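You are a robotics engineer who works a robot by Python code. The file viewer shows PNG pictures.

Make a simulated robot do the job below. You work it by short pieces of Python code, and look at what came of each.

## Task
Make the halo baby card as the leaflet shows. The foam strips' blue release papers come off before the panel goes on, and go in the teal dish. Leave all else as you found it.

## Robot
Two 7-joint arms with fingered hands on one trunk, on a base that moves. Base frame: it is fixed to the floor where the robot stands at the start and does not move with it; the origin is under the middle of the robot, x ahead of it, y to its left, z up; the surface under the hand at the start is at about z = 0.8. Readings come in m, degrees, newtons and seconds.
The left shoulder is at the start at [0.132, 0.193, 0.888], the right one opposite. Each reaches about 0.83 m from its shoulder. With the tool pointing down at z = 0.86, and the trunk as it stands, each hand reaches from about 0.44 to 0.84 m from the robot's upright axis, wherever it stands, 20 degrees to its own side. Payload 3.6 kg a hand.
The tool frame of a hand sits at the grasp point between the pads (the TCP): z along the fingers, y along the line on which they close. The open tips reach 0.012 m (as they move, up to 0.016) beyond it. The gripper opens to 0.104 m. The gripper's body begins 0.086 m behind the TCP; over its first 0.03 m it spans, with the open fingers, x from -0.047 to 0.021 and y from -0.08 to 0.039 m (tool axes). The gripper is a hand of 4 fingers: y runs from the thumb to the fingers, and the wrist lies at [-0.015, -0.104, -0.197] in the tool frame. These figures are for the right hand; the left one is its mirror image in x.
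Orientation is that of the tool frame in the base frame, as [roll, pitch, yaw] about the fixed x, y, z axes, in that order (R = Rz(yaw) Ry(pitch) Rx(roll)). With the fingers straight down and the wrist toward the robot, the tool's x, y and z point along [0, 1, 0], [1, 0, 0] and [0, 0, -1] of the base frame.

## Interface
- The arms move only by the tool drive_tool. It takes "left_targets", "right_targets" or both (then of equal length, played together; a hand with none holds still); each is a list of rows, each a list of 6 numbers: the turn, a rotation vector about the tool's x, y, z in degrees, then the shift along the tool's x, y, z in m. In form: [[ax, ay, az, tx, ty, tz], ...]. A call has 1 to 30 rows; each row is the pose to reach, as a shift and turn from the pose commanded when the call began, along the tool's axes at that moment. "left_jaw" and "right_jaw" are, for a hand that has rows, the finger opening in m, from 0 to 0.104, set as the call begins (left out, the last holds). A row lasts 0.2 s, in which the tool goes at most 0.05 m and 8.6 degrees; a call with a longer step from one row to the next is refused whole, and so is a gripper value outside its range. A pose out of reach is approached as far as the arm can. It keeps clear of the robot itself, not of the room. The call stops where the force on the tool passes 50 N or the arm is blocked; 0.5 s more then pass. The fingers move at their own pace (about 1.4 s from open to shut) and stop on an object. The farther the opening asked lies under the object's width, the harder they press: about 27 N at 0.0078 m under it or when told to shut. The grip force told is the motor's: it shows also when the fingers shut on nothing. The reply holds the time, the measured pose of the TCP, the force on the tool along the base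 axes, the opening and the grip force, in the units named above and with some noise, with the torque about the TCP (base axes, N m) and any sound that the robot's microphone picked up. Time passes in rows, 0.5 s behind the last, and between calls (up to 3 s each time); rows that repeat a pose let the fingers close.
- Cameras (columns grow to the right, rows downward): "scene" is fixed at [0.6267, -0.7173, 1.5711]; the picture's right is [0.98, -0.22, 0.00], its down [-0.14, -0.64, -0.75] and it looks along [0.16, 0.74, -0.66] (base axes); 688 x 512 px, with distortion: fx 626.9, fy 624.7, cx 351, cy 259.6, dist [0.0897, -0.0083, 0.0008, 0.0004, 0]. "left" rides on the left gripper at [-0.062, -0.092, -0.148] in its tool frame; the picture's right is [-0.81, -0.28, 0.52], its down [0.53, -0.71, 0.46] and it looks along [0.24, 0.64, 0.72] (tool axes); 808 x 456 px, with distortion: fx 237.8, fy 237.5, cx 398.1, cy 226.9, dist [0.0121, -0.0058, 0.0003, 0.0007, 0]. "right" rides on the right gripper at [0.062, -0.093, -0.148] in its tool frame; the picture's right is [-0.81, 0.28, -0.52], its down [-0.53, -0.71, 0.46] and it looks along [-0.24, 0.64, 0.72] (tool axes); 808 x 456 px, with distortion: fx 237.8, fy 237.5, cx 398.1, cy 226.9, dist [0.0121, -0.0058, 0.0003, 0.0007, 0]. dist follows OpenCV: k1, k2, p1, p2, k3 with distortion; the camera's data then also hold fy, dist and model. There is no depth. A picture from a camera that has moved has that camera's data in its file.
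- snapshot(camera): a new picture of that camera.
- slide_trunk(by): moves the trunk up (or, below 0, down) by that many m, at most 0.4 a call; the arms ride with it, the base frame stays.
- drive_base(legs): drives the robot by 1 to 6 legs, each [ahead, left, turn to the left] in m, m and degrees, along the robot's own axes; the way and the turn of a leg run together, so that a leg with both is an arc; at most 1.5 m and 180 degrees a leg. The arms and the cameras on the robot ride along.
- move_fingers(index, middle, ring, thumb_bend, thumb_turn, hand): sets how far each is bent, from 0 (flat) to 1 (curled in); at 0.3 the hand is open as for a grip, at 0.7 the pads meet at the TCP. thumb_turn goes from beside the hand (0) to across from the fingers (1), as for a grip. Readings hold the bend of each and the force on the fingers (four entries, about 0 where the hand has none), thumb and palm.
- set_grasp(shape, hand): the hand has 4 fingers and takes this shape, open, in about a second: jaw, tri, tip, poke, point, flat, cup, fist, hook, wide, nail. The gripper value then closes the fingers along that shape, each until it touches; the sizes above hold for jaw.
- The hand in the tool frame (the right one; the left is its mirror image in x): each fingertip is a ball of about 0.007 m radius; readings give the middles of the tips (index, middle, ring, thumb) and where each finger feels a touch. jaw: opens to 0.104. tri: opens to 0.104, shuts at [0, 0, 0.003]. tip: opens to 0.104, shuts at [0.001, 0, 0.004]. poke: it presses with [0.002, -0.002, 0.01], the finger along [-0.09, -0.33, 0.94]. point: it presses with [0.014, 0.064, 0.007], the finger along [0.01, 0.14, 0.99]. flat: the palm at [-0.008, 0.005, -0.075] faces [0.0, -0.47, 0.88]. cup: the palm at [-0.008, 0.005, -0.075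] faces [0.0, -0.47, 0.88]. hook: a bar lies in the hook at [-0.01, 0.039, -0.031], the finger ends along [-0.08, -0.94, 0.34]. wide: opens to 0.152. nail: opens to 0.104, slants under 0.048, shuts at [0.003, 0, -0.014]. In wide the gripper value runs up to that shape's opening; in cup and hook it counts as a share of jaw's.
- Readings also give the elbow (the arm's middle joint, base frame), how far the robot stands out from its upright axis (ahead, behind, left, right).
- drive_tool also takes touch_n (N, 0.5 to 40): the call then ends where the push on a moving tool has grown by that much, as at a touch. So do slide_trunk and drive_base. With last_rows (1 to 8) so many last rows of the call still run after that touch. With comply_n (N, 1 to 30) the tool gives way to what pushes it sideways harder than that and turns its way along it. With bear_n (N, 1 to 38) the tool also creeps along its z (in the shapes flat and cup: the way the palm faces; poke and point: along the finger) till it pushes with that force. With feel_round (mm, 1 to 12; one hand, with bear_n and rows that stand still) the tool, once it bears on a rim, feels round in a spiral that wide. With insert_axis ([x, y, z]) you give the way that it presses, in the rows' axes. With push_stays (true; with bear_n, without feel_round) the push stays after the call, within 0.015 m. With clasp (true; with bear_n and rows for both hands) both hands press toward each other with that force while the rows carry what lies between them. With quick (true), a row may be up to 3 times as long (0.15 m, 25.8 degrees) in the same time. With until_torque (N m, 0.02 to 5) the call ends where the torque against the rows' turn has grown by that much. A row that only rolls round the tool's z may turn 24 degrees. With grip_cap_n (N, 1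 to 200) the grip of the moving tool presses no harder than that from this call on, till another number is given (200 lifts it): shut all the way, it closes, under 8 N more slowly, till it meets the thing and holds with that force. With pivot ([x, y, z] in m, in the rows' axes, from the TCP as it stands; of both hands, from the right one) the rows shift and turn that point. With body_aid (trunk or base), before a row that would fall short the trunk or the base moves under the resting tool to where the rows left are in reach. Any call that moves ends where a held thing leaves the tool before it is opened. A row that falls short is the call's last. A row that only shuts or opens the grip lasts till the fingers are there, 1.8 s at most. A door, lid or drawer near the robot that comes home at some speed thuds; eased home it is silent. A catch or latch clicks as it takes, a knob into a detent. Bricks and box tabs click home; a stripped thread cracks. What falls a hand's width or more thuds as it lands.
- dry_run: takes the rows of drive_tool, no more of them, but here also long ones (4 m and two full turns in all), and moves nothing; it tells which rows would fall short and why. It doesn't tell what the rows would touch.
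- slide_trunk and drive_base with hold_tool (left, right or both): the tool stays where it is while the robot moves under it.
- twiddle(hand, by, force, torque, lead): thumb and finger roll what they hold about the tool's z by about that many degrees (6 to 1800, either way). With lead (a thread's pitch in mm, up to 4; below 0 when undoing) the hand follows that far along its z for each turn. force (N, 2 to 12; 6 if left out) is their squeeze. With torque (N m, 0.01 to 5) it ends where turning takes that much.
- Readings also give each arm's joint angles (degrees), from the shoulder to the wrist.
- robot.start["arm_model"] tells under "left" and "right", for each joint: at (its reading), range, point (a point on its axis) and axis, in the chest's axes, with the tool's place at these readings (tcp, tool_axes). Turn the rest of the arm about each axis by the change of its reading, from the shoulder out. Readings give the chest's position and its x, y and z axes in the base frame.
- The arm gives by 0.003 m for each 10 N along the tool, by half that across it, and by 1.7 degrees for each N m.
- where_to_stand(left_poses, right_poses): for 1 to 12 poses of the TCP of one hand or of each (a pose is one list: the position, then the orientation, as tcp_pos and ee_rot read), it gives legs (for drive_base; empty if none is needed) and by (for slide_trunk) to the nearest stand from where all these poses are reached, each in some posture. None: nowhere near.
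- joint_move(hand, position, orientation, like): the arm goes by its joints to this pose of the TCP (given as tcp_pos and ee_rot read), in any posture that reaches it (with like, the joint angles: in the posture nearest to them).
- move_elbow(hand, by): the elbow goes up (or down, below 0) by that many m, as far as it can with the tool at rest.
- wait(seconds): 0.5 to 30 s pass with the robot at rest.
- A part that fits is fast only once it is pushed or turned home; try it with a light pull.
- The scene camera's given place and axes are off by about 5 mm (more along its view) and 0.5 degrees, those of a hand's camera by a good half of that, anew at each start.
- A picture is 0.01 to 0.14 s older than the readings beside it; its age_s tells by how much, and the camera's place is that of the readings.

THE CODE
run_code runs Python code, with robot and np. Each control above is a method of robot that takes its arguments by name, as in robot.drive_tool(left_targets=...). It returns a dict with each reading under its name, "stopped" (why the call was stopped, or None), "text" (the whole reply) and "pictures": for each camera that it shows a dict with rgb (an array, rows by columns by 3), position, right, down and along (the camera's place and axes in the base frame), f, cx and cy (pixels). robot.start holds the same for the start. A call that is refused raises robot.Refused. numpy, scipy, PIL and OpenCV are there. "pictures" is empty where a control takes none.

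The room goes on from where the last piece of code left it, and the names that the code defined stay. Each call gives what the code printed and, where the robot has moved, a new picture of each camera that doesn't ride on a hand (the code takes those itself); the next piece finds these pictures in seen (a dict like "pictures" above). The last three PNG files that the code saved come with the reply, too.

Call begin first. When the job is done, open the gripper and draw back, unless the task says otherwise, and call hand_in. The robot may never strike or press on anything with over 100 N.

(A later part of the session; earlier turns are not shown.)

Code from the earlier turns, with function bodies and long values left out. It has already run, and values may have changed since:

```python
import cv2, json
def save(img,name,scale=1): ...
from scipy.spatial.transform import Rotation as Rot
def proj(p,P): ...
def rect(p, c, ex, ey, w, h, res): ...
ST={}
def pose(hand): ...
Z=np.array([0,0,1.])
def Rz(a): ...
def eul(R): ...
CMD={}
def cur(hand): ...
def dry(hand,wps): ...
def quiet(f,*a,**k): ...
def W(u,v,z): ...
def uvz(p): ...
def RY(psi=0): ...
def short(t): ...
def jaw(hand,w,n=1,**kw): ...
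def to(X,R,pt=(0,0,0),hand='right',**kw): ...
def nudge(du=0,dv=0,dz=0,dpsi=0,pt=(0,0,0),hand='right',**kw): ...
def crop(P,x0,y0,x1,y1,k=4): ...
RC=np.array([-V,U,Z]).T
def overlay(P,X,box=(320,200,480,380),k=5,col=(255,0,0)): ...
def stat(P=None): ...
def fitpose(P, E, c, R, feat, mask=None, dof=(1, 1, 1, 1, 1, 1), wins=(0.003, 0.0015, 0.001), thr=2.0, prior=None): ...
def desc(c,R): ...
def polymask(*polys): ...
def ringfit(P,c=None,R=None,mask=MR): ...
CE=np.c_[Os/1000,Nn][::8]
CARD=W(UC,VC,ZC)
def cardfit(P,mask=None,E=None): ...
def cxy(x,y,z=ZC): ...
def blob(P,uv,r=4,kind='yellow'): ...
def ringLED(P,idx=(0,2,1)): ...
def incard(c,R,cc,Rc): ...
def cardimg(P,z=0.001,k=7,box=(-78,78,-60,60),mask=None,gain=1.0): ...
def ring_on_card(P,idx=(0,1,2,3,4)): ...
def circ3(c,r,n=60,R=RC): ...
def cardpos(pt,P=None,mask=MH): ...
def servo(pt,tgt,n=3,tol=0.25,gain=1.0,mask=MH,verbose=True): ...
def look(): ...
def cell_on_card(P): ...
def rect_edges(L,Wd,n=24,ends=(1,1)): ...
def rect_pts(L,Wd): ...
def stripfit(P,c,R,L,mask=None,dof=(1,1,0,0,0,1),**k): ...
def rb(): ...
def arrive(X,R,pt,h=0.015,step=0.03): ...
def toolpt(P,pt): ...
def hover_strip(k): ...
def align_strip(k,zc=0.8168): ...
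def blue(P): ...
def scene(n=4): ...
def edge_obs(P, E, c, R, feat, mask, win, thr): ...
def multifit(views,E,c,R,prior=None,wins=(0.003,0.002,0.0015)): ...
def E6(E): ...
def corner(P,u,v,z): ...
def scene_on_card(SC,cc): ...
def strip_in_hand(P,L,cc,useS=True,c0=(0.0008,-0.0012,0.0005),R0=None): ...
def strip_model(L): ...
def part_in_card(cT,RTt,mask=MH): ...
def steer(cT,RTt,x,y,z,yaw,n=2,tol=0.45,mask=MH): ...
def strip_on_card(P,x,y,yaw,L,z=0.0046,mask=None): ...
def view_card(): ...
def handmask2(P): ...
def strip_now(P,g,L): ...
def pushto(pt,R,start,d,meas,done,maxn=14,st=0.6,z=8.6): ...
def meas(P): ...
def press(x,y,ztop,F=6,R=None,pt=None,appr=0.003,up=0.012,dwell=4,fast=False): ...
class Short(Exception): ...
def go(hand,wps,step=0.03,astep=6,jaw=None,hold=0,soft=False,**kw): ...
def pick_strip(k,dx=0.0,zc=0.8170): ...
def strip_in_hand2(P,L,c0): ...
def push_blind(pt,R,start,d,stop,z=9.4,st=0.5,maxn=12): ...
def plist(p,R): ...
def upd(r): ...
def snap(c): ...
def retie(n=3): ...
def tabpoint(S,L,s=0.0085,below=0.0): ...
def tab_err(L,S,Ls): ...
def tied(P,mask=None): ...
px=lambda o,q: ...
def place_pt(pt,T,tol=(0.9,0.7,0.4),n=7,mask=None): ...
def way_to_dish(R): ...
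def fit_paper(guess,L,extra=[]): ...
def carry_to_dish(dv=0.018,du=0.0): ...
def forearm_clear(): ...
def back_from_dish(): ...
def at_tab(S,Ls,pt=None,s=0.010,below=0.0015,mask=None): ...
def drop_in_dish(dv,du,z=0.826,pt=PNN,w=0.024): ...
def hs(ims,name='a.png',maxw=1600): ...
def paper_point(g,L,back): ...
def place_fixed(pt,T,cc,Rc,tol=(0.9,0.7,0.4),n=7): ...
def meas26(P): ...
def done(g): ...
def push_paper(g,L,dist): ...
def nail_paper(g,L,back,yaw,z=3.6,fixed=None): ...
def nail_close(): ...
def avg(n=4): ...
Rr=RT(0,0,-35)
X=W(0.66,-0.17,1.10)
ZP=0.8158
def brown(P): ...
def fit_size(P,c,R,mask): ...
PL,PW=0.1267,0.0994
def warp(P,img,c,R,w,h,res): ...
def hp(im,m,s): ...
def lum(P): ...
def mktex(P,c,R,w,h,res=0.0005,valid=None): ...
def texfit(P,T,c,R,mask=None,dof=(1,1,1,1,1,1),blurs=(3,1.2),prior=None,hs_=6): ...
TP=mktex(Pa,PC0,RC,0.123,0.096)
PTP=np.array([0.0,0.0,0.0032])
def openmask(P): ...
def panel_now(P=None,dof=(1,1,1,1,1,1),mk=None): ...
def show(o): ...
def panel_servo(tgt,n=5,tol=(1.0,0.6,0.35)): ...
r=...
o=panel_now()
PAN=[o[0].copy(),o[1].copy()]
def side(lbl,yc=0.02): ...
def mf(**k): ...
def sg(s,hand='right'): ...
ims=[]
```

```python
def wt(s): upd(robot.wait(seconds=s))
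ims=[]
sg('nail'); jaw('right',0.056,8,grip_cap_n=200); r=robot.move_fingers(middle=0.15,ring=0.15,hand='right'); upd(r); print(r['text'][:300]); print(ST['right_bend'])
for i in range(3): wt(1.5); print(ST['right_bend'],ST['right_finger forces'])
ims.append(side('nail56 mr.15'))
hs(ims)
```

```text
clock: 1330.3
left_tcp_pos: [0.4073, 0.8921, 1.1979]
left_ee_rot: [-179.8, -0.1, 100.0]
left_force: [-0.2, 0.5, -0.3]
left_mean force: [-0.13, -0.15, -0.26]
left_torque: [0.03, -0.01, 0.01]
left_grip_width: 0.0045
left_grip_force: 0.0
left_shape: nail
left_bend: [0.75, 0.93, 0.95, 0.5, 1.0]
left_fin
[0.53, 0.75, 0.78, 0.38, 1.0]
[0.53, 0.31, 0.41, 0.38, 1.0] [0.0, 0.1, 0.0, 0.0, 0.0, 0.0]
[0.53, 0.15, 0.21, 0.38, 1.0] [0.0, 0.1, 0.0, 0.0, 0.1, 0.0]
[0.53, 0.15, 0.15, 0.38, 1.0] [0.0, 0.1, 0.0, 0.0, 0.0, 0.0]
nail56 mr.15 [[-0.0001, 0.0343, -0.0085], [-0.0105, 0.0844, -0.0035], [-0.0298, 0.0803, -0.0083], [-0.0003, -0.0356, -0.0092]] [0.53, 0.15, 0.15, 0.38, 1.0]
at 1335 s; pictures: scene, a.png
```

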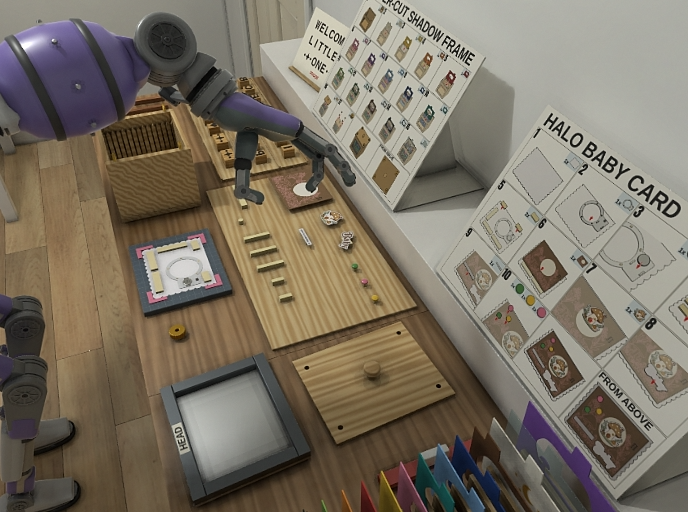

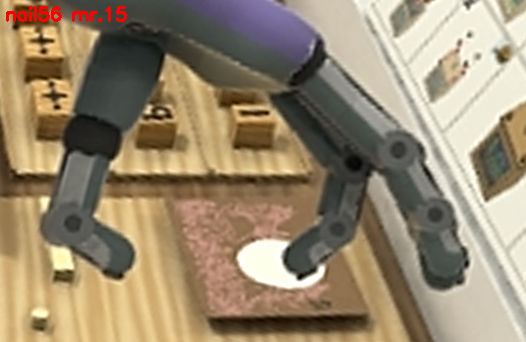

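```python
ims=[]
sg('nail'); wt(1.5); jaw('right',0.070,8,grip_cap_n=200); mf(index=0.95,middle=0.23,ring=0.23); wt(4)
ims.append(side('nail70 mr.23'))
mf(middle=0.2,ring=0.2); wt(0.5); ims.append(side('nail70 mr.2'))
mf(middle=0.26,ring=0.26); wt(0.5); ims.append(side('nail70 mr.26'))
hs(ims); P=look(); save(crop(P,300,140,560,400,4),'b.png')
```

```text
nail70 mr.23 [[0.0048, -0.0129, -0.0494], [-0.0113, 0.0712, 0.0014], [-0.0278, 0.0694, -0.0036], [0.0005, -0.043, 0.0018]] [0.95, 0.23, 0.23, 0.42, 0.99]
nail70 mr.2 [[0.0048, -0.0129, -0.0494], [-0.011, 0.0755, 0.0005], [-0.0289, 0.0737, -0.0048], [0.0005, -0.043, 0.0018]] [0.95, 0.2, 0.2, 0.42, 0.99]
nail70 mr.26 [[0.0048, -0.0129, -0.0494], [-0.0108, 0.0656, 0.0029], [-0.0274, 0.0666, -0.0013], [0.0005, -0.043, 0.0018]] [0.95, 0.26, 0.26, 0.42, 0.99]
at 1348 s; pictures: scene, a.png, b.png
```

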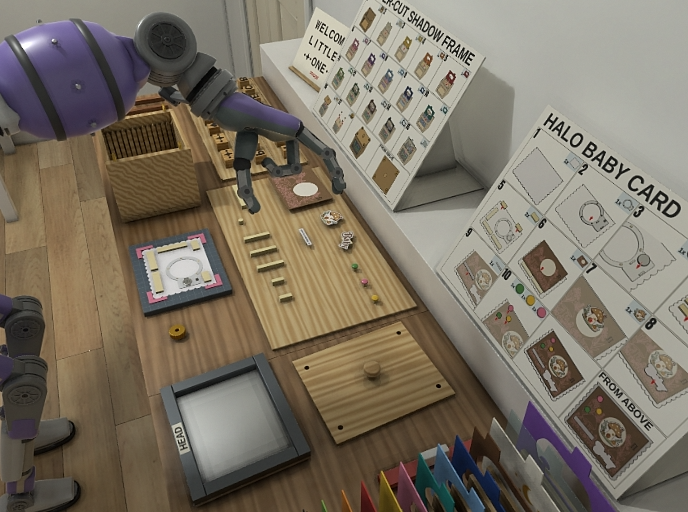

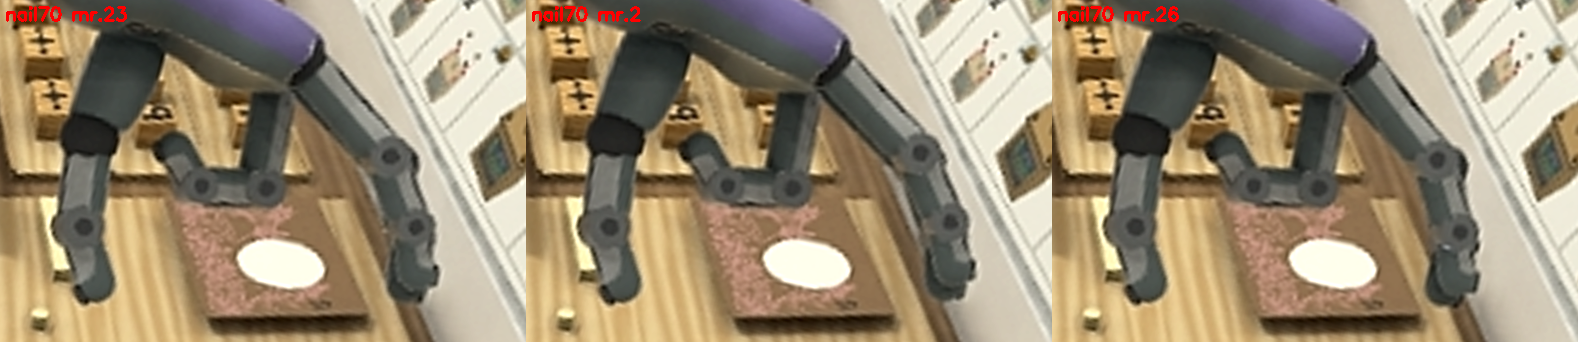

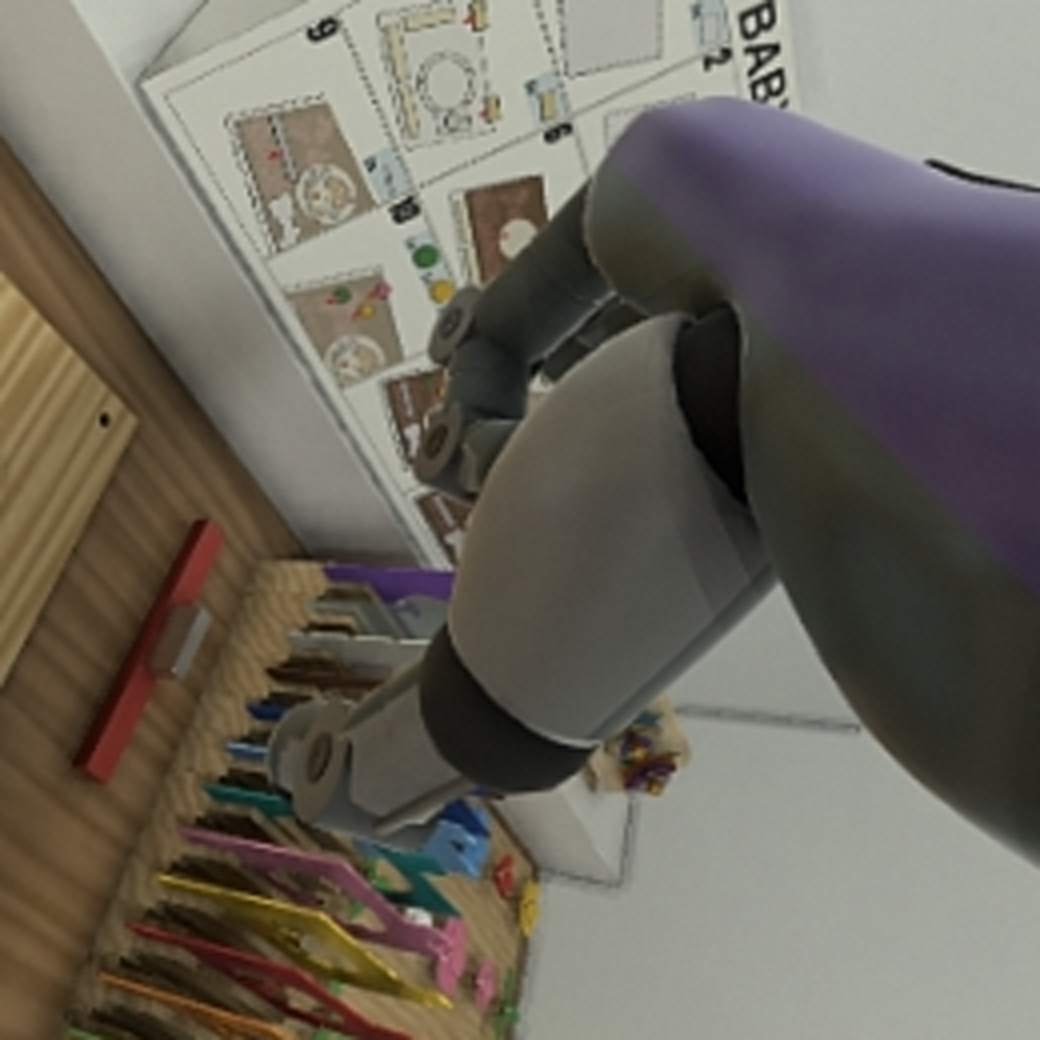

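```python
sg('nail'); wt(3); jaw('right',0.0712,8,grip_cap_n=200); mf(index=0.95,middle=0.24,ring=0.262); wt(4)
ims=[side('nail71 m.24 r.262')]
tt=[]
for i in range(3): wt(0.5); tt.append(ST['right_fingertips'])
tt=np.mean(tt,0); print(tt)
def gripframe(t):
    m,r_,th=t[1],t[2],t[3]; M=(m+r_)/2; y=M-th; dist=np.linalg.norm(y); y/=dist; x=r_-m; skew=x@y; x=x-skew*y; x/=np.linalg.norm(x); return (M+th)/2,np.c_[x,y,np.cross(x,y)],dist,skew
PG,MG,dist,skew=gripframe(tt); print(PG,MG,dist,skew)
RG=lambda yaw=0:RC@Rz(yaw)@MG.T
print(np.degrees(Rot.from_matrix(RY(0).T@RG()).as_rotvec()))
Rg=RG(2.5)
wp=[(W(0.62,0.02,0.97),RY(0)),(W(0.78,0.22,0.90)-Rg@PG,Rg),(W(0.8075,0.2444,0.814)-Rg@PG,Rg),(W(0.78,0.2,0.84)-Rg@PG,Rg),(W(0.66,0.11,0.84)-RG()@PG,RG()),(cxy(0,0,0.84)-RG()@PG,RG()),(cxy(0,0,0.82)-RG()@PG,RG())]
print(short(dry('right',wp))); hs(ims)
```

```text
nail71 m.24 r.262 [[0.0049, -0.0127, -0.0484], [-0.0107, 0.0695, 0.0023], [-0.0282, 0.065, -0.0005], [-0.0003, -0.0442, 0.002]] [0.95, 0.24, 0.26, 0.44, 0.99]
[[ 0.0049 -0.0127 -0.0484]
 [-0.0107  0.0695  0.0023]
 [-0.0282  0.065  -0.0005]
 [-0.0003 -0.0442  0.002 ]]
[-0.0099  0.0115  0.0014] [[-0.9735 -0.1693  0.1538]
 [-0.1688  0.9855  0.0167]
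 [-0.1544 -0.0097 -0.988 ]] 0.11308861569583385 -0.001444177196750469
[-0.2008  8.9073 -9.7733]
every row is in reach
at 1361 s; pictures: scene, a.png
```

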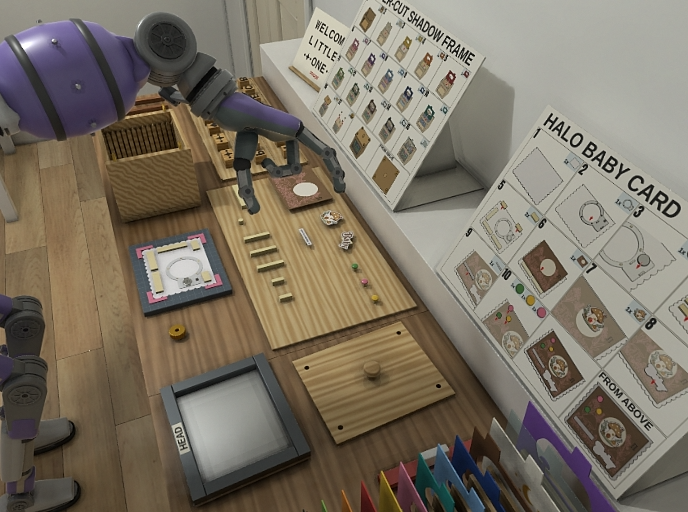

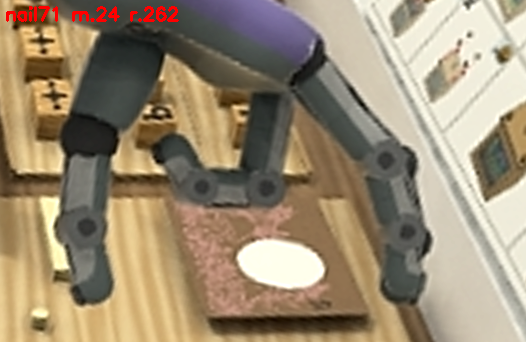

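```python
MK3=polymask([(400,205),(436,186),(442,160),(470,150),(808,150),(808,456),(595,456),(555,360),(490,320),(450,345),(405,358),(370,354),(358,325),(370,306),(398,292),(397,262)])
t_=np.array([[0,0,0],[-0.0108,0.069,0.0022],[-0.0278,0.0658,-0.0009],[0,-0.0438,0.002]]); PG,MG,dist,skew=gripframe(t_); print(PG,dist,skew)
r=quiet(go,'right',cur('right'),hold=0,grip_cap_n=2.5); mf(middle=0.19,ring=0.21); wt(0.5); print(ST['right_fingertips']); CMD.clear(); rb()
Rg=RG(2.5)
to(W(0.62,0.02,0.97),RY(0)); to(W(0.77,0.22,0.90),Rg,PG); rb(); r=to(W(0.8045,0.2444,0.85),Rg,PG,step=0.015); rb()
def pnow(P=None,dof=(1,1,1,1,1,1)):
    P=P or look(); c,R,sc,fr=texfit(P,TP,PAN[0],PAN[1],MK3,dof=dof); Rh=P['tcp'][1]@MG
    L=Rh.T@(c-toolpt(P,PG))*1000; e=np.degrees(Rot.from_matrix(Rh.T@R).as_rotvec())
    if sc>0.85: PAN[0],PAN[1]=c,R
    print('panel',uvz(c),eul(RC.T@R).round(1),'| in grip',L.round(1),e.round(1),sc,fr,'ff',ST['right_finger forces']); return c,R,P,L,e
def pservo(tgt,n=5,tol=(1.0,0.6,0.35),fmax=1.0):
    for i in range(n+1):
        o=pnow(); d=o[3]-np.array(tgt); f=max(ST['right_finger forces'])
        if ((np.abs(d)<tol).all() and abs(o[4][2])<0.4) or f>fmax or i==n: break
        d=uvz(o[2]['tcp'][1]@MG@d)/1000*(1.0 if np.linalg.norm(d)>3 else 0.6); nudge(du=d[0],dv=d[1],dz=d[2],dpsi=o[4][2]*0.8,pt=PG,step=0.005,hold=2)
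    return o
o=pservo((0,3.5,-14),n=2); im=o[2]['rgb'].copy(); im[MK3>0]=im[MK3>0]//2+np.array([60,0,0],np.uint8); save(cv2.resize(im[130:400,230:500],None,fx=4,fy=4,interpolation=cv2.INTER_CUBIC),'a.png')
```

```text
[-0.0096  0.0118  0.0013] 0.11287051209239726 -0.00020869046807122277
[[0.0049, -0.0127, -0.0484], [-0.0107, 0.077, 0.0001], [-0.0287, 0.0731, -0.0038], [-0.0003, -0.0442, 0.002]]
panel [0.8068 0.244  0.8161] [-0.   0.   2.5] | in grip [ -1.4   2.5 -35.2] [-0.1  0.1  0.1] 0.983 0.45 ff [0.0, 0.2, 0.0, 0.0, 0.0, 0.0]
panel [0.8075 0.244  0.8157] [0.  0.  2.6] | in grip [  0.1   2.8 -14.5] [-0.2  0.1  0.1] 0.982 0.4 ff [0.0, 0.0, 0.0, 0.0, 0.0, 0.0]
panel [0.8074 0.244  0.8157] [-0.   0.1  2.6] | in grip [  0.1   2.8 -14.4] [-0.2  0.2  0.1] 0.981 0.4 ff [0.1, 0.0, 0.0, 0.0, 0.0, 0.0]
at 1371 s; pictures: scene, a.png
```

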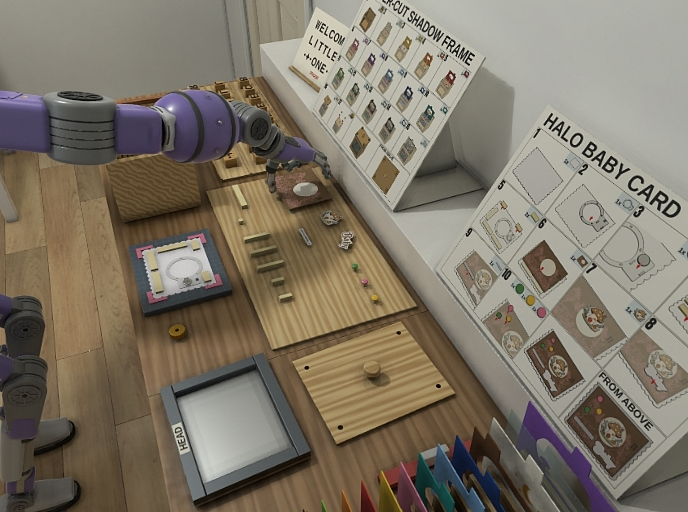

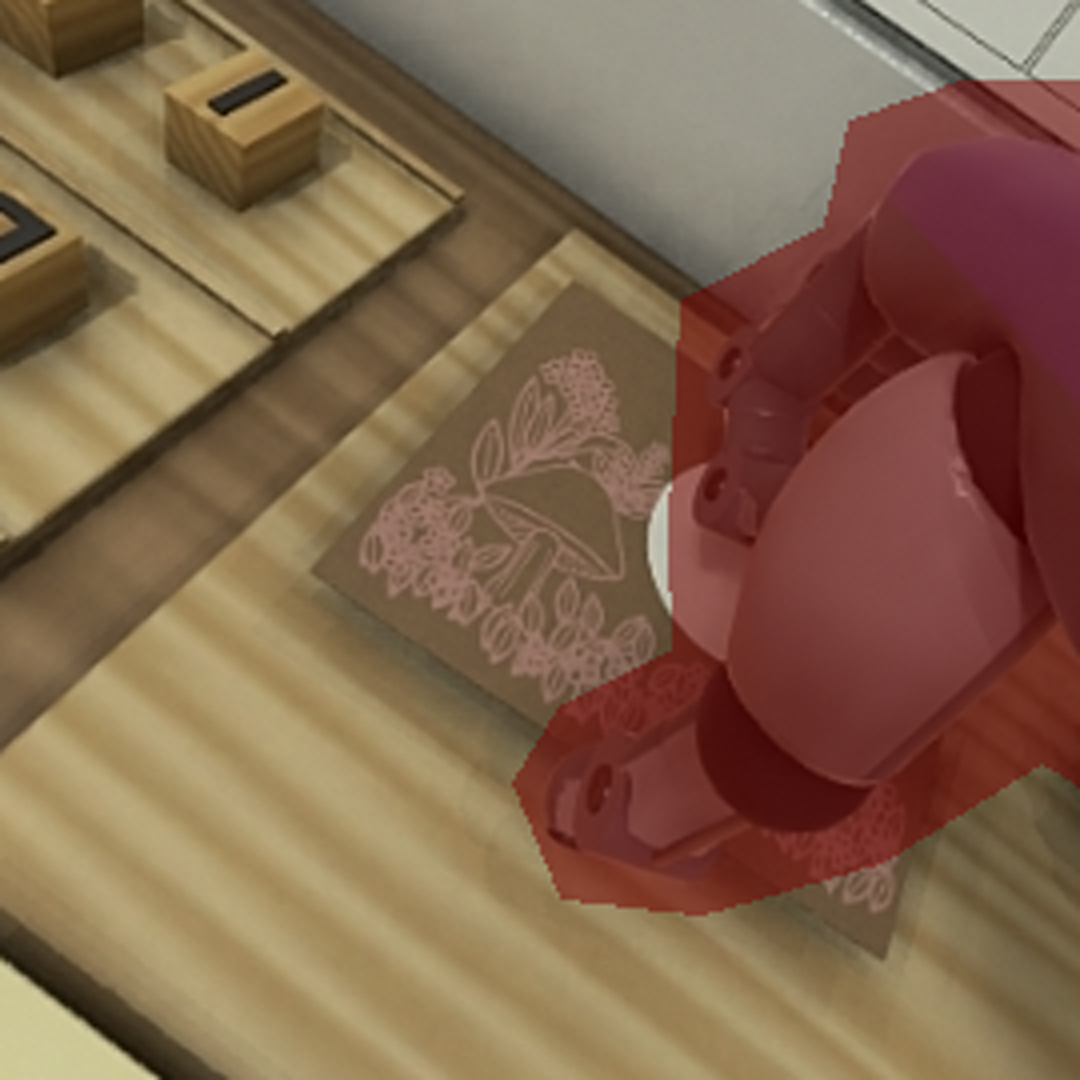

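```python
MK3=polymask([(404,212),(436,186),(442,160),(470,150),(808,150),(808,456),(595,456),(555,360),(490,312),(455,325),(448,338),(405,353),(372,348),(362,325),(372,310),(406,298),(408,272),(400,260)])
o=pservo((0,3.2,-3),n=1); o=pservo((0,3.0,2.0),n=4,fmax=0.6)
o=pservo((0,0.2,2.0),n=3,fmax=0.6)
mf(middle=0.275,ring=0.295); stat(); wt(1.0); stat(); print(ST['right_fingertips'],ST['right_bend']); o=pnow()
```

```text
panel [0.8074 0.244  0.8157] [-0.   0.1  2.6] | in grip [  0.1   2.8 -14.4] [-0.2  0.2  0.1] 0.983 0.46 ff [0.1, 0.0, 0.0, 0.0, 0.0, 0.0]
panel [0.8075 0.2439 0.8156] [-0.1 -0.1  2.6] | in grip [-0.5  3.8 -2.5] [-0.3  0.1  0.1] 0.979 0.43 ff [0.0, 0.1, 0.0, 0.0, 0.0, 0.0]
panel [0.8075 0.2439 0.8156] [-0.1 -0.1  2.6] | in grip [-0.5  3.8 -2.5] [-0.3  0.1  0.1] 0.979 0.43 ff [0.0, 0.1, 0.0, 0.0, 0.0, 0.0]
panel [0.8065 0.246  0.8151] [-0.2  0.1  2.7] | in grip [0.3 3.2 1. ] [-0.3  0.2 -0.4] 0.975 0.42 ff [0.1, 0.0, 0.0, 0.0, 2.1, 0.0]
panel [0.8065 0.246  0.8151] [-0.1  0.1  2.7] | in grip [0.3 3.3 1. ] [-0.3  0.1 -0.4] 0.975 0.42 ff [0.1, 0.0, 0.0, 0.0, 2.1, 0.0]
w 0.0455 ff [0.1, 0.4, 0.5, 0.0, 2.8, 0.0] F [0.62, -0.08, 2.1] touch [[-0.0265, 0.0587, -0.0014], [-0.0038, -0.0449, 0.0083]] 
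w 0.0458 ff [0.0, 1.1, 1.2, 0.0, 4.6, 0.0] F [1.15, -0.12, 2.13] touch [[-0.01, 0.0607, 0.0009], [-0.0267, 0.0572, -0.0023], [-0.0029, -0.0433, 0.0048]] 
[[0.0049, -0.0127, -0.0484], [-0.0105, 0.0662, 0.0031], [-0.0284, 0.0624, -0.001], [0.0005, -0.0449, 0.0018]] [0.95, 0.26, 0.28, 0.44, 0.99]
panel [0.8016 0.2455 0.8158] [-1.   0.2  1.9] | in grip [ 0.5 -1.6  1.8] [-1.   0.3 -1.2] 0.98 0.44 ff [0.0, 1.1, 1.2, 0.0, 4.6, 0.0]
at 1375 s; pictures: scene
```

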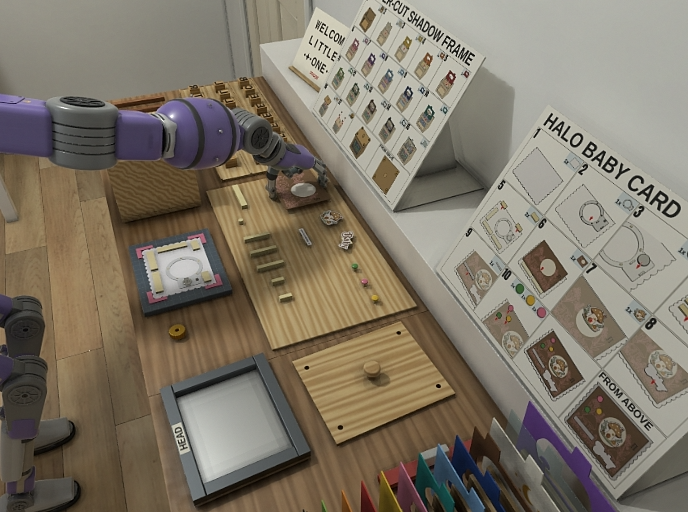

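```python
r=nudge(dz=0.007,step=0.002,hold=1); stat(); o=pnow(); t0=ST['clock']
for i in range(4):
    wt(1.5); o=pnow(); print(round(ST['clock']-t0,1),[t for t in ST['right_touch'] if t])
```

```text
w 0.0456 ff [0.1, 0.9, 1.1, 0.0, 2.0, 0.1] F [1.15, -0.12, 2.13] touch [[-0.0088, 0.0601, 0.0012], [-0.0275, 0.056, -0.0011], [-0.0009, -0.0396, 0.0]] 
panel [0.8044 0.2436 0.8223] [-0.9  4.5  1.5] | in grip [ 0.7 -2.   1.6] [-1.1  4.5 -1.4] 0.973 0.46 ff [0.1, 0.9, 1.1, 0.0, 2.0, 0.1]
panel [0.8044 0.244  0.8223] [-0.8  4.5  1.6] | in grip [ 0.7 -2.   1.6] [-1.1  4.5 -1.4] 0.977 0.44 ff [0.0, 0.8, 1.1, 0.1, 2.0, 0.0]
1.5 [[-0.0088, 0.0597, 0.001], [-0.0273, 0.0553, -0.0007], [-0.0008, -0.0399, 0.0]]
panel [0.8044 0.2438 0.8222] [-0.8  4.5  1.5] | in grip [ 0.7 -2.   1.7] [-1.1  4.5 -1.4] 0.977 0.44 ff [0.0, 0.9, 1.1, 0.0, 2.0, 0.0]
3.0 [[-0.0093, 0.0597, 0.0005], [-0.0272, 0.0561, -0.0014], [-0.001, -0.0387, 0.0003]]
panel [0.8044 0.2439 0.8223] [-0.8  4.5  1.5] | in grip [ 0.7 -2.   1.7] [-1.1  4.5 -1.4] 0.977 0.44 ff [0.0, 0.9, 1.2, 0.0, 2.0, 0.1]
4.5 [[-0.0089, 0.0601, 0.0014], [-0.0267, 0.056, -0.0013], [-0.0005, -0.0395, 0.0]]
panel [0.8044 0.244  0.8223] [-0.8  4.5  1.6] | in grip [ 0.7 -2.   1.7] [-1.1  4.5 -1.4] 0.977 0.44 ff [0.0, 1.0, 1.2, 0.0, 2.0, 0.1]
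6.0 [[-0.0095, 0.0598, 0.001], [-0.0269, 0.0557, -0.0009], [-0.001, -0.0395, -0.0004]]
at 1382 s; pictures: scene
```

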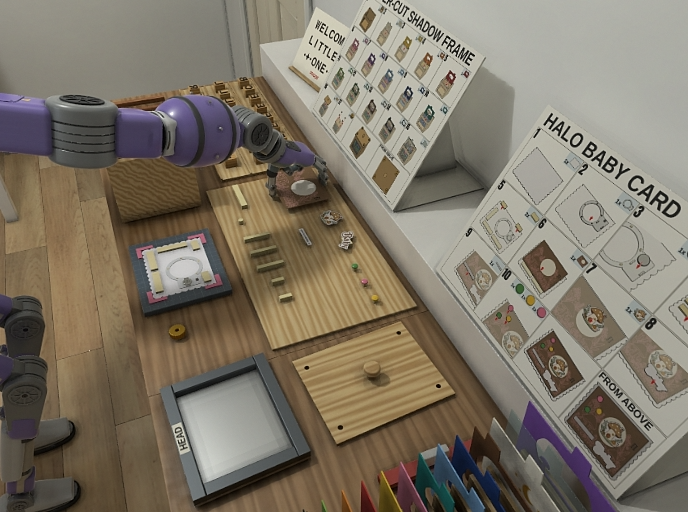

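```python
def pmove(X,R,**kw):
    p0,R0=cur('right'); r=to(X,R,PG,**kw); p1,R1=cur('right'); D=R1@R0.T
    PAN[0],PAN[1]=p1+D@(PAN[0]-p0),D@PAN[1]; return r
p,R=cur('right'); r=pmove(p+R@PG+Z*0.012,R,step=0.003); o=pnow(); wt(1.5); o=pnow(); stat()
save(crop(o[2],230,130,500,400,4),'a.png')
```

```text
panel [0.8015 0.2444 0.835 ] [-1.   4.4  1.5] | in grip [ 0.7 -2.   1.7] [-1.1  4.6 -1.4] 0.976 0.44 ff [0.0, 0.9, 1.1, 0.1, 2.1, 0.1]
panel [0.8015 0.2443 0.8347] [-1.   4.4  1.5] | in grip [ 0.7 -2.   1.6] [-1.1  4.6 -1.4] 0.977 0.44 ff [0.0, 0.9, 1.2, 0.0, 2.0, 0.0]
w 0.0456 ff [0.0, 0.9, 1.2, 0.0, 2.0, 0.0] F [0.1, -0.02, 0.11] touch [[-0.0089, 0.0593, 0.0007], [-0.027, 0.0557, -0.0004], [-0.0011, -0.0392, 0.0005]]
at 1385 s; pictures: scene, a.png
```

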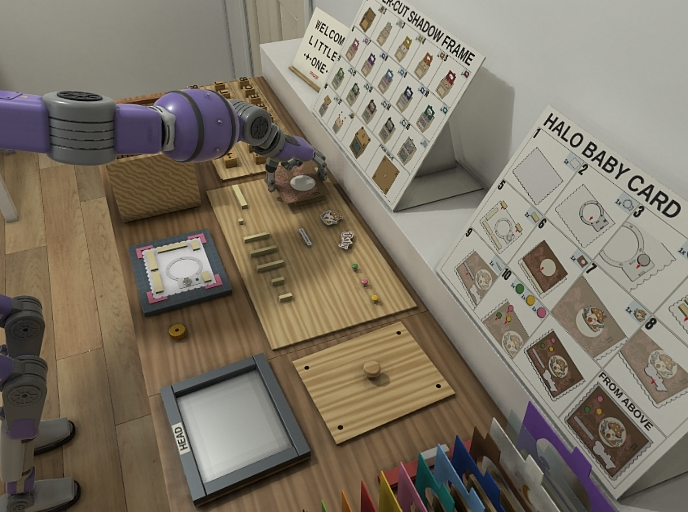

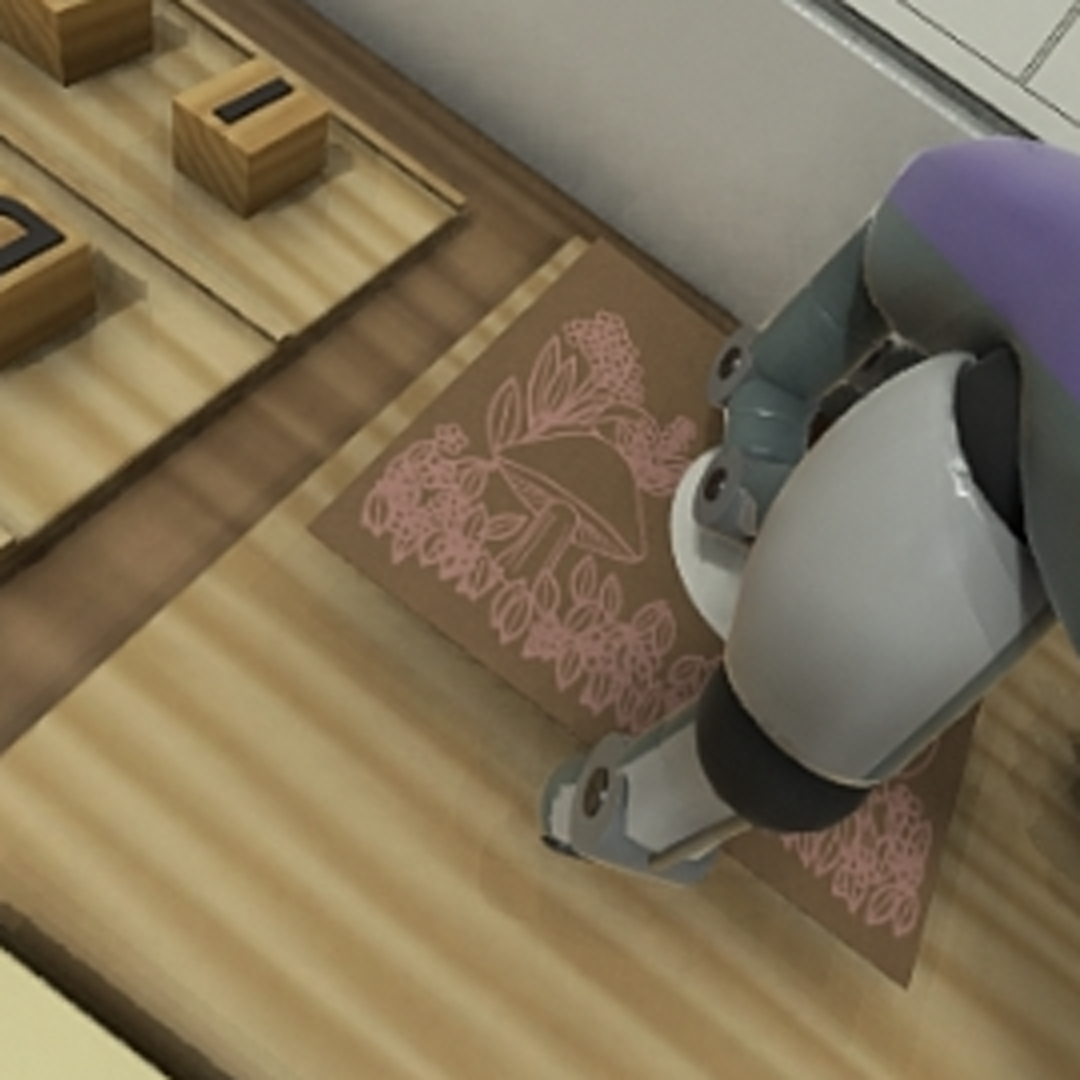

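```python
P=o[2]; Rt=P['tcp'][1]; cP=Rt.T@(o[0]-P['tcpb']); RPt=Rt.T@o[1]; Rlev=RC@RPt.T
print(np.degrees(Rot.from_matrix(RY(0).T@Rlev).as_rotvec()))
wp=[(W(0.78,0.225,0.843)-Rlev@cP,Rlev),(W(0.69,0.115,0.845)-Rlev@cP,Rlev),(cxy(0,60,0.845)-Rlev@cP,Rlev)]
r=quiet(go,'right',wp,step=0.009,astep=1.5,hold=1); stat()
def pheld(P=None):
    P=P or look(); PAN[0],PAN[1]=toolpt(P,cP),P['tcp'][1]@RPt; return pnow(P)
o=pheld()
if not r['stopped']:
    r=to(cxy(0,0,0.838),Rlev,cP,step=0.008); P=rb(); o=pheld(P)
def panelmask(P,c,R,grow=0.002):
    m=MK3.copy(); q=np.array([[s*(PL/2+grow),t*(PW/2+grow),0] for s,t in ((1,1),(1,-1),(-1,-1),(-1,1))]); cv2.fillPoly(m,[proj(P,q@R.T+c).round().astype(np.int32)],1); return m
mk=panelmask(P,o[0],o[1]); cc,Rc,n,e=cardfit(P,mk); print(uvz(cc-CARD)*1000,eul(RC.T@Rc),n,e,incard(o[0],o[1],cc,Rc))
save(overlay(P,cc+np.c_[CE[:,:2],np.zeros(len(CE))]@Rc.T,box=(270,160,510,400),k=4),'a.png')
```

```text
[ -0.7186   5.5635 -11.3854]
w 0.0456 ff [0.0, 0.7, 1.0, 0.1, 1.9, 0.1] F [0.1, -0.02, 0.11] touch [[-0.0088, 0.0599, 0.0017], [-0.0271, 0.0557, -0.0011], [-0.0017, -0.0392, -0.0002]] 
panel [0.5829 0.0942 0.8456] [-0.2  0.3  0.2] | in grip [ 0.7 -2.   1.7] [-1.2  4.9 -1.4] 0.957 0.44 ff [0.0, 0.7, 1.0, 0.1, 1.9, 0.1]
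panel [0.5228 0.0944 0.8373] [-0.3  0.3  0.2] | in grip [ 0.7 -2.1  1.7] [-1.2  5.1 -1.4] 0.945 0.44 ff [0.1, 0.8, 1.1, 0.1, 1.9, 0.0]
[-1.2959  1.2476  0.3159] [ 0.      0.     -0.0422] 86 0.09045422601601288 [-0.5691  1.956  24.1341 -0.301   0.3219  0.2829]
at 1394 s; pictures: scene, a.png
```

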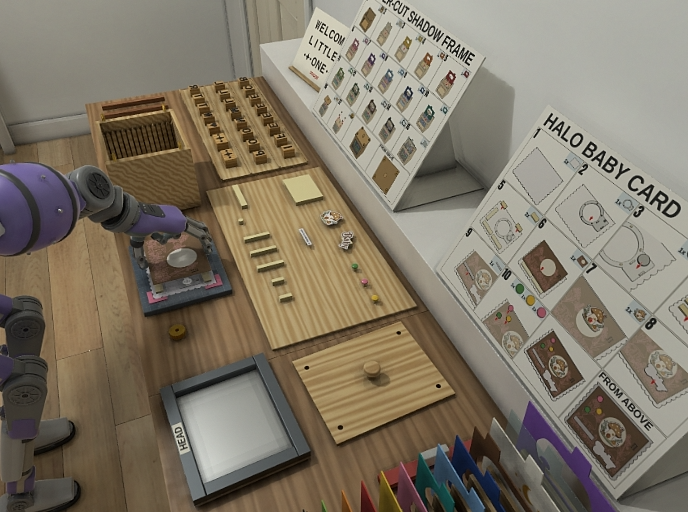

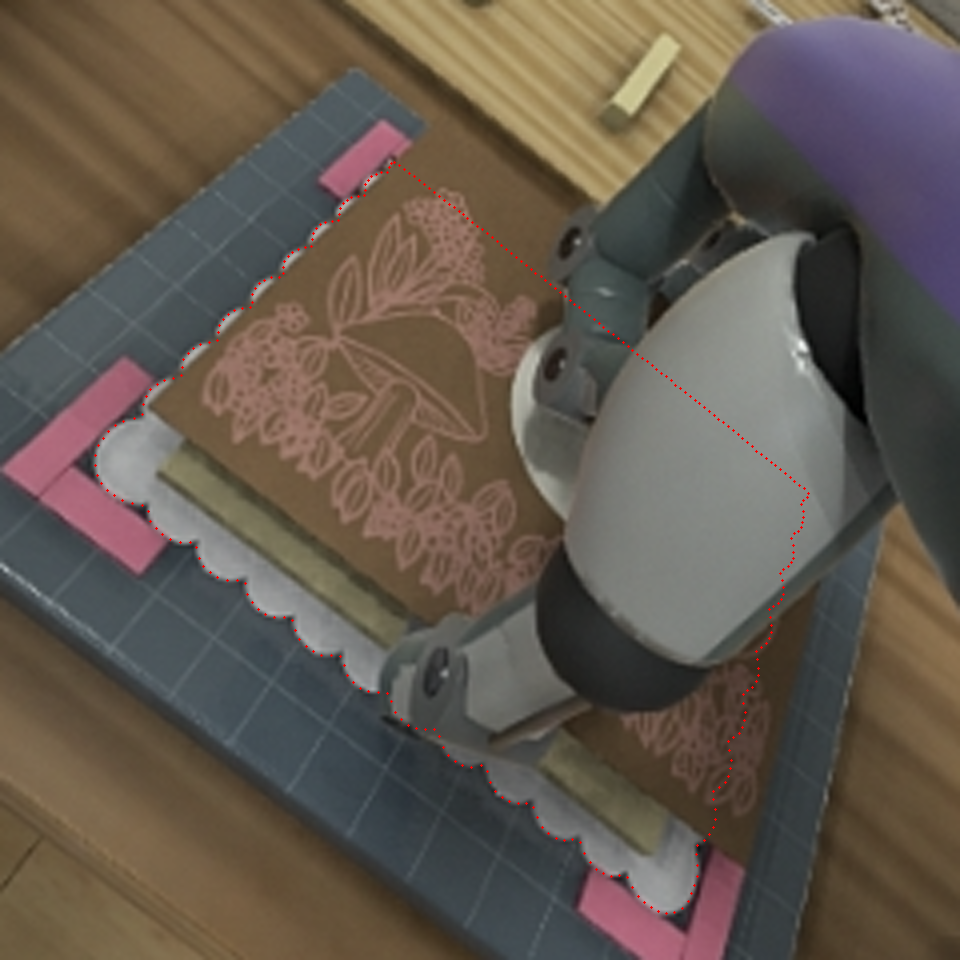

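```python
def pcard():
    o=pheld(); mk=panelmask(o[2],o[0],o[1]); cc,Rc,n,e=cardfit(o[2],mk); L=incard(o[0],o[1],cc,Rc); print('   on card',L.round(2),n,round(e,2),uvz(cc-CARD).round(4)*1000); return L,o
def psteer(T,n=3,tol=(0.5,0.5,0.5),lev=True):
    for i in range(n+1):
        L,o=pcard(); d=np.array(T)-L[:3]; ff=ST['right_finger forces']
        if ((np.abs(d)<tol).all() and abs(L[5])<0.25) or i==n or max(ff)>3.2: break
        d=d*(1.0 if np.linalg.norm(d)>3 else 0.6)/1000; p,R=cur('right')
        D=Rot.from_rotvec(RC@np.radians(-L[3:6]*([0.7,0.7,0.7] if lev else [0,0,0.7]))).as_matrix()
        to(p+R@cP+W(d[1],-d[0],d[2]),D@R,cP,step=0.003,hold=2)
    return L,o
L,o=psteer((0,-0.6,15),n=2)
L,o=psteer((0,-0.6,11.8),n=4); stat()
```

```text
panel [0.5228 0.0944 0.8373] [-0.3  0.3  0.2] | in grip [ 0.7 -2.1  1.7] [-1.2  5.1 -1.4] 0.946 0.44 ff [0.1, 0.8, 1.1, 0.1, 1.9, 0.0]
   on card [-0.56  1.95 24.14 -0.3   0.33  0.28] 86 0.09 [-1.3  1.3  0.3]
panel [0.52   0.0918 0.8293] [ 0.1  0.3 -0.2] | in grip [ 0.7 -2.1  1.7] [-1.2  5.1 -1.4] 0.944 0.44 ff [0.0, 0.8, 1.1, 0.0, 1.9, 0.1]
   on card [ 1.09 -1.13 16.18  0.12  0.31 -0.26] 112 0.09 [-0.9  0.3  0.3]
panel [0.5198 0.0938 0.8285] [ 0.2  0.3 -0.2] | in grip [ 0.7 -2.   1.7] [-1.2  5.1 -1.4] 0.944 0.44 ff [0.1, 0.8, 1.2, 0.1, 1.9, 0.1]
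   on card [-0.22 -0.71 15.19  0.2   0.25 -0.2 ] 84 0.11 [-1.6  1.   0.5]
panel [0.5198 0.0938 0.8285] [ 0.2  0.3 -0.2] | in grip [ 0.7 -2.   1.7] [-1.2  5.1 -1.4] 0.943 0.44 ff [0.1, 0.8, 1.2, 0.1, 1.9, 0.1]
   on card [-0.22 -0.7  15.17  0.2   0.25 -0.2 ] 84 0.11 [-1.6  1.   0.6]
panel [0.5199 0.0936 0.8249] [ 0.1 -0.2  0.3] | in grip [ 0.7 -2.1  1.8] [-1.2  5.2 -1.4] 0.947 0.43 ff [0.1, 0.8, 1.1, 0.0, 1.9, 0.1]
   on card [-0.15 -1.02 12.04  0.07 -0.21  0.25] 108 0.1 [-1.1  0.9  0.1]
w 0.0456 ff [0.1, 0.8, 1.1, 0.0, 1.9, 0.1] F [-0.06, -0.18, 0.28] touch [[-0.009, 0.0604, 0.0011], [-0.0269, 0.0556, -0.0008], [-0.001, -0.0391, -0.0004]]
at 1397 s; pictures: scene
```

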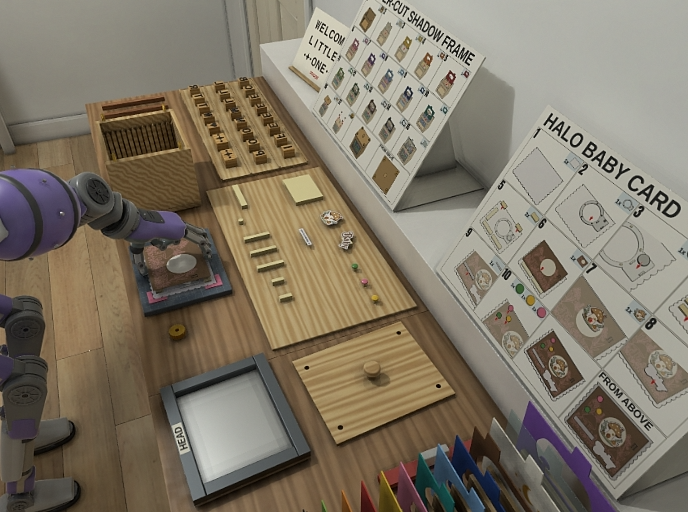

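```python
for i in range(6):
    nudge(dz=-0.0006,pt=cP,hold=2); L,o=pcard(); F=ST['right_mean force']; ff=ST['right_finger forces']; print('    F',F)
    if F[2]>0.7 or ff[4]>2.4 or ff[1]>1.3 or ff[2]>1.6: break
stat()
```

```text
panel [0.5212 0.094  0.825 ] [-0.  -0.2  0.3] | in grip [ 0.7 -2.   1.7] [-1.2  5.2 -1.4] 0.945 0.43 ff [0.0, 0.8, 1.0, 0.1, 1.8, 0.0]
   on card [ 0.23 -0.06 12.   -0.02 -0.21  0.24] 117 0.12 [-0.8  1.6  0.2]
    F [0.23, -0.62, 0.1]
panel [0.5208 0.0944 0.8248] [-0.  -0.2  0.3] | in grip [ 0.7 -2.1  1.8] [-1.2  5.2 -1.4] 0.947 0.43 ff [0.0, 0.8, 1.2, 0.0, 2.0, 0.0]
   on card [ 0.22 -0.04 11.12 -0.02 -0.16  0.29] 116 0.1 [-1.2  2.   0.9]
    F [0.0, 0.34, -0.06]
panel [0.5216 0.0937 0.8225] [ 0.  -0.2  0.3] | in grip [ 0.7 -2.   1.7] [-1.1  5.2 -1.4] 0.948 0.43 ff [0.1, 0.8, 1.0, 0.0, 2.1, 0.1]
   on card [ 0.2   0.07  9.96  0.04 -0.17  0.28] 120 0.11 [-0.6  1.3 -0.2]
    F [0.1, -0.05, -0.18]
!! stopped: stopped in row 3 (right hand): the held thing left the tool; the commanded pose is now the measured one err 0.0025 0.4
panel [0.5214 0.0939 0.8223] [-0.  -0.1  0.3] | in grip [ 0.7 -2.2  1.7] [-1.1  5.2 -1.5] 0.948 0.44 ff [0.1, 0.8, 1.0, 0.0, 2.3, 0.1]
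   on card [ 0.03 -0.07  9.86 -0.03 -0.13  0.27] 114 0.09 [-0.6  1.4 -0.3]
    F [0.12, 0.16, 2.93]
w 0.0459 ff [0.1, 0.8, 1.0, 0.0, 2.3, 0.1] F [0.12, 0.16, 2.93] touch [[-0.0087, 0.0604, 0.0014], [-0.0268, 0.0559, -0.001], [-0.0021, -0.042, 0.0018]]
at 1400 s; pictures: scene
```

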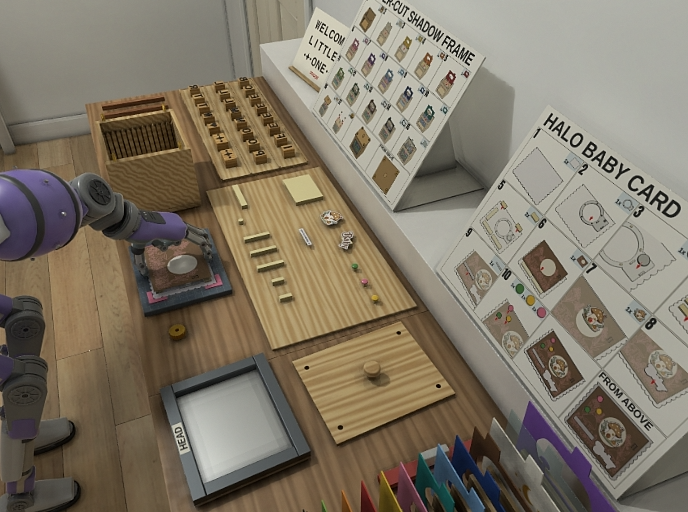

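```python
mf(middle=0.205,ring=0.225); wt(0.7); stat()
def pfree(P=None,mk=None):
    P=P or look(); c,R,sc,fr=texfit(P,TP,PAN[0],PAN[1],MK3 if mk is None else mk); m=panelmask(P,c,R)
    if mk is not None: m=((m>0)&(MK3==0))|(mk>0); m=m.astype(np.uint8); q=np.array([[s*(PL/2+0.0015),t*(PW/2+0.0015),0] for s,t in ((1,1),(1,-1),(-1,-1),(-1,1))]); cv2.fillPoly(m,[proj(P,q@R.T+c).round().astype(np.int32)],1)
    cc,Rc,n,e=cardfit(P,m); L=incard(c,R,cc,Rc); print('panel on card',L.round(2),sc,fr,n,round(e,2))
    if sc>0.85: PAN[0],PAN[1]=c,R
    return L,P,cc,Rc
PAN[0]=PAN[0]-Z*0.004
L,P,cc,Rc=pfree(); save(crop(P,270,160,510,400,4),'a.png')
```

```text
w 0.0464 ff [0.0, 0.0, 0.0, 0.0, 0.6, 0.1] F [0.17, 0.16, 0.27] touch [[-0.0044, -0.0497, 0.0099]] 
panel on card [-0.61  2.24  3.28 -0.11  0.1   0.89] 0.96 0.45 148 0.11
at 1402 s; pictures: scene, a.png
```

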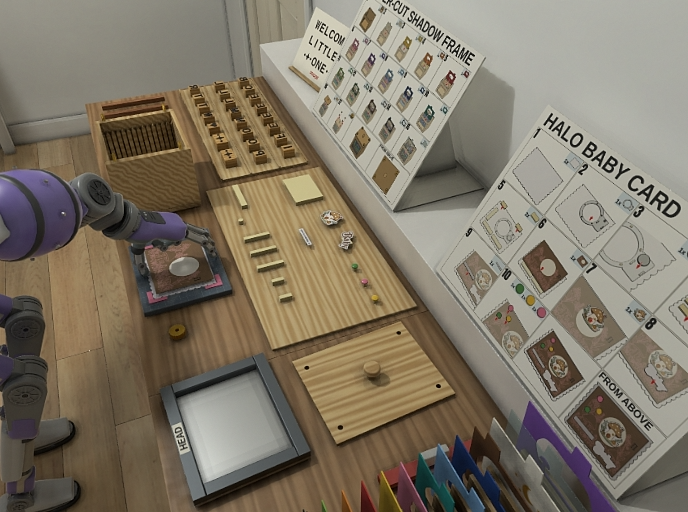

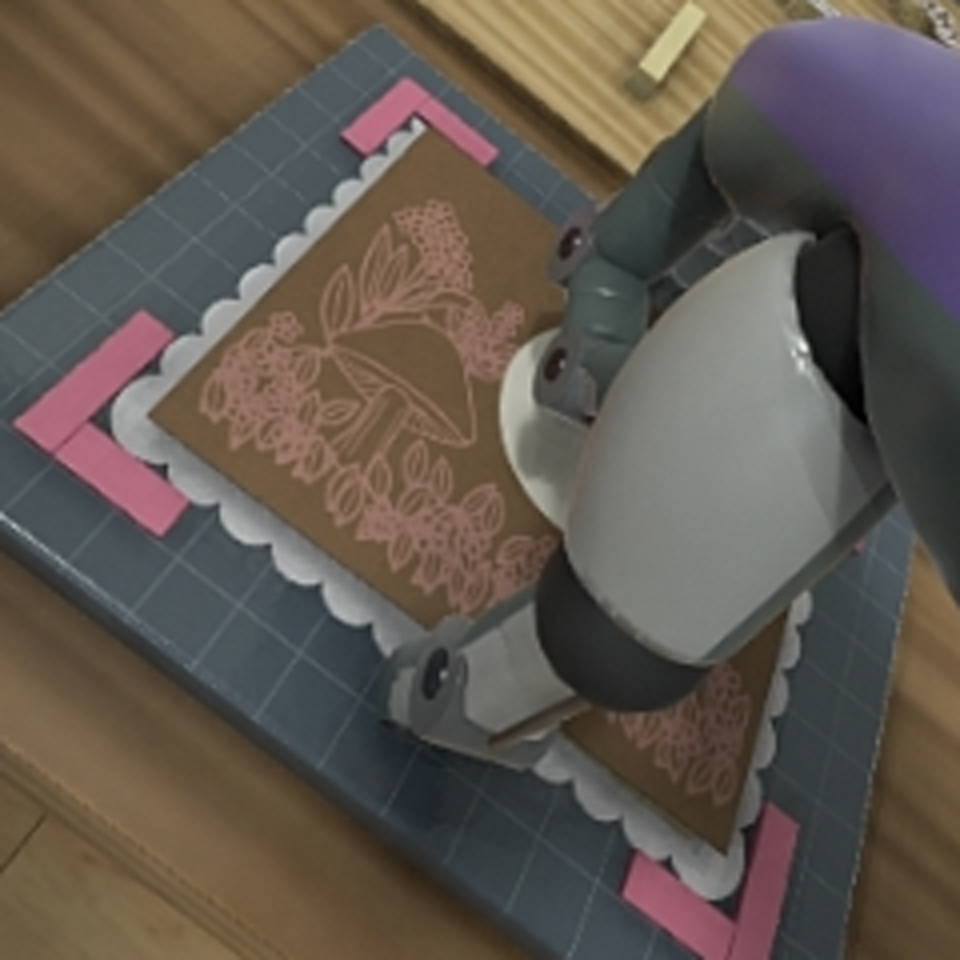

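```python
CMD.clear(); rb(); nudge(du=-0.002,dz=0.001,step=0.002); nudge(dz=0.035,step=0.007)
sg('tip'); CMD.clear(); wt(1.0); jaw('right',0.05,4,grip_cap_n=12); rb()
def panel_on_card(P,mk=None,zp=0.0052,guess=None):
    mk=handmask2(P) if mk is None else mk; g=PG_[0] if guess is None else guess
    c=CARD+RC@np.array([g[0]/1000,g[1]/1000,zp]); R=RC@Rz(g[2])
    for it in range(2):
        m=mk.copy(); q=np.array([[s*(PL/2+0.002),t*(PW/2+0.002),0] for s,t in ((1,1),(1,-1),(-1,-1),(-1,1))]); cv2.fillPoly(m,[proj(P,q@R.T+c).round().astype(np.int32)],1)
        cc,Rc,n,e=cardfit(P,m)
        if it==0: c=cc+Rc@np.array([g[0]/1000,g[1]/1000,zp])
        c[2]=cc[2]+zp; c,R,sc,fr=texfit(P,TP,c,R,mk,dof=(1,1,0,0,0,1))
    L=incard(c,R,cc,Rc)[[0,1,5]]; PG_[0]=L; return L.round(2),sc,n,cc,Rc,m
PG_=[np.array([-0.6,1.2,0.9])]
to(W(0.56,-0.01,0.87),RY(0),hold=2); P=avg(3); o=panel_on_card(P); print(o[:3],uvz(o[3]-CARD)*1000)
hs([cardimg(P,z=0.0052,k=8,mask=o[5])])
to(W(0.615,0.0,0.87),RY(0),hold=2); P2=avg(3); o2=panel_on_card(P2); print(o2[:3],uvz(o2[3]-CARD)*1000); hs([cardimg(P2,z=0.0052,k=8,mask=o2[5])],'b.png')
```

```text
(array([-0.89,  1.04,  0.86]), 0.923, 164) [-0.3077  0.3336  0.3271]
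(array([-0.99,  1.2 ,  0.74]), 0.939, 88) [0.3822 0.7346 1.3283]
at 1411 s; pictures: scene, a.png, b.png
```

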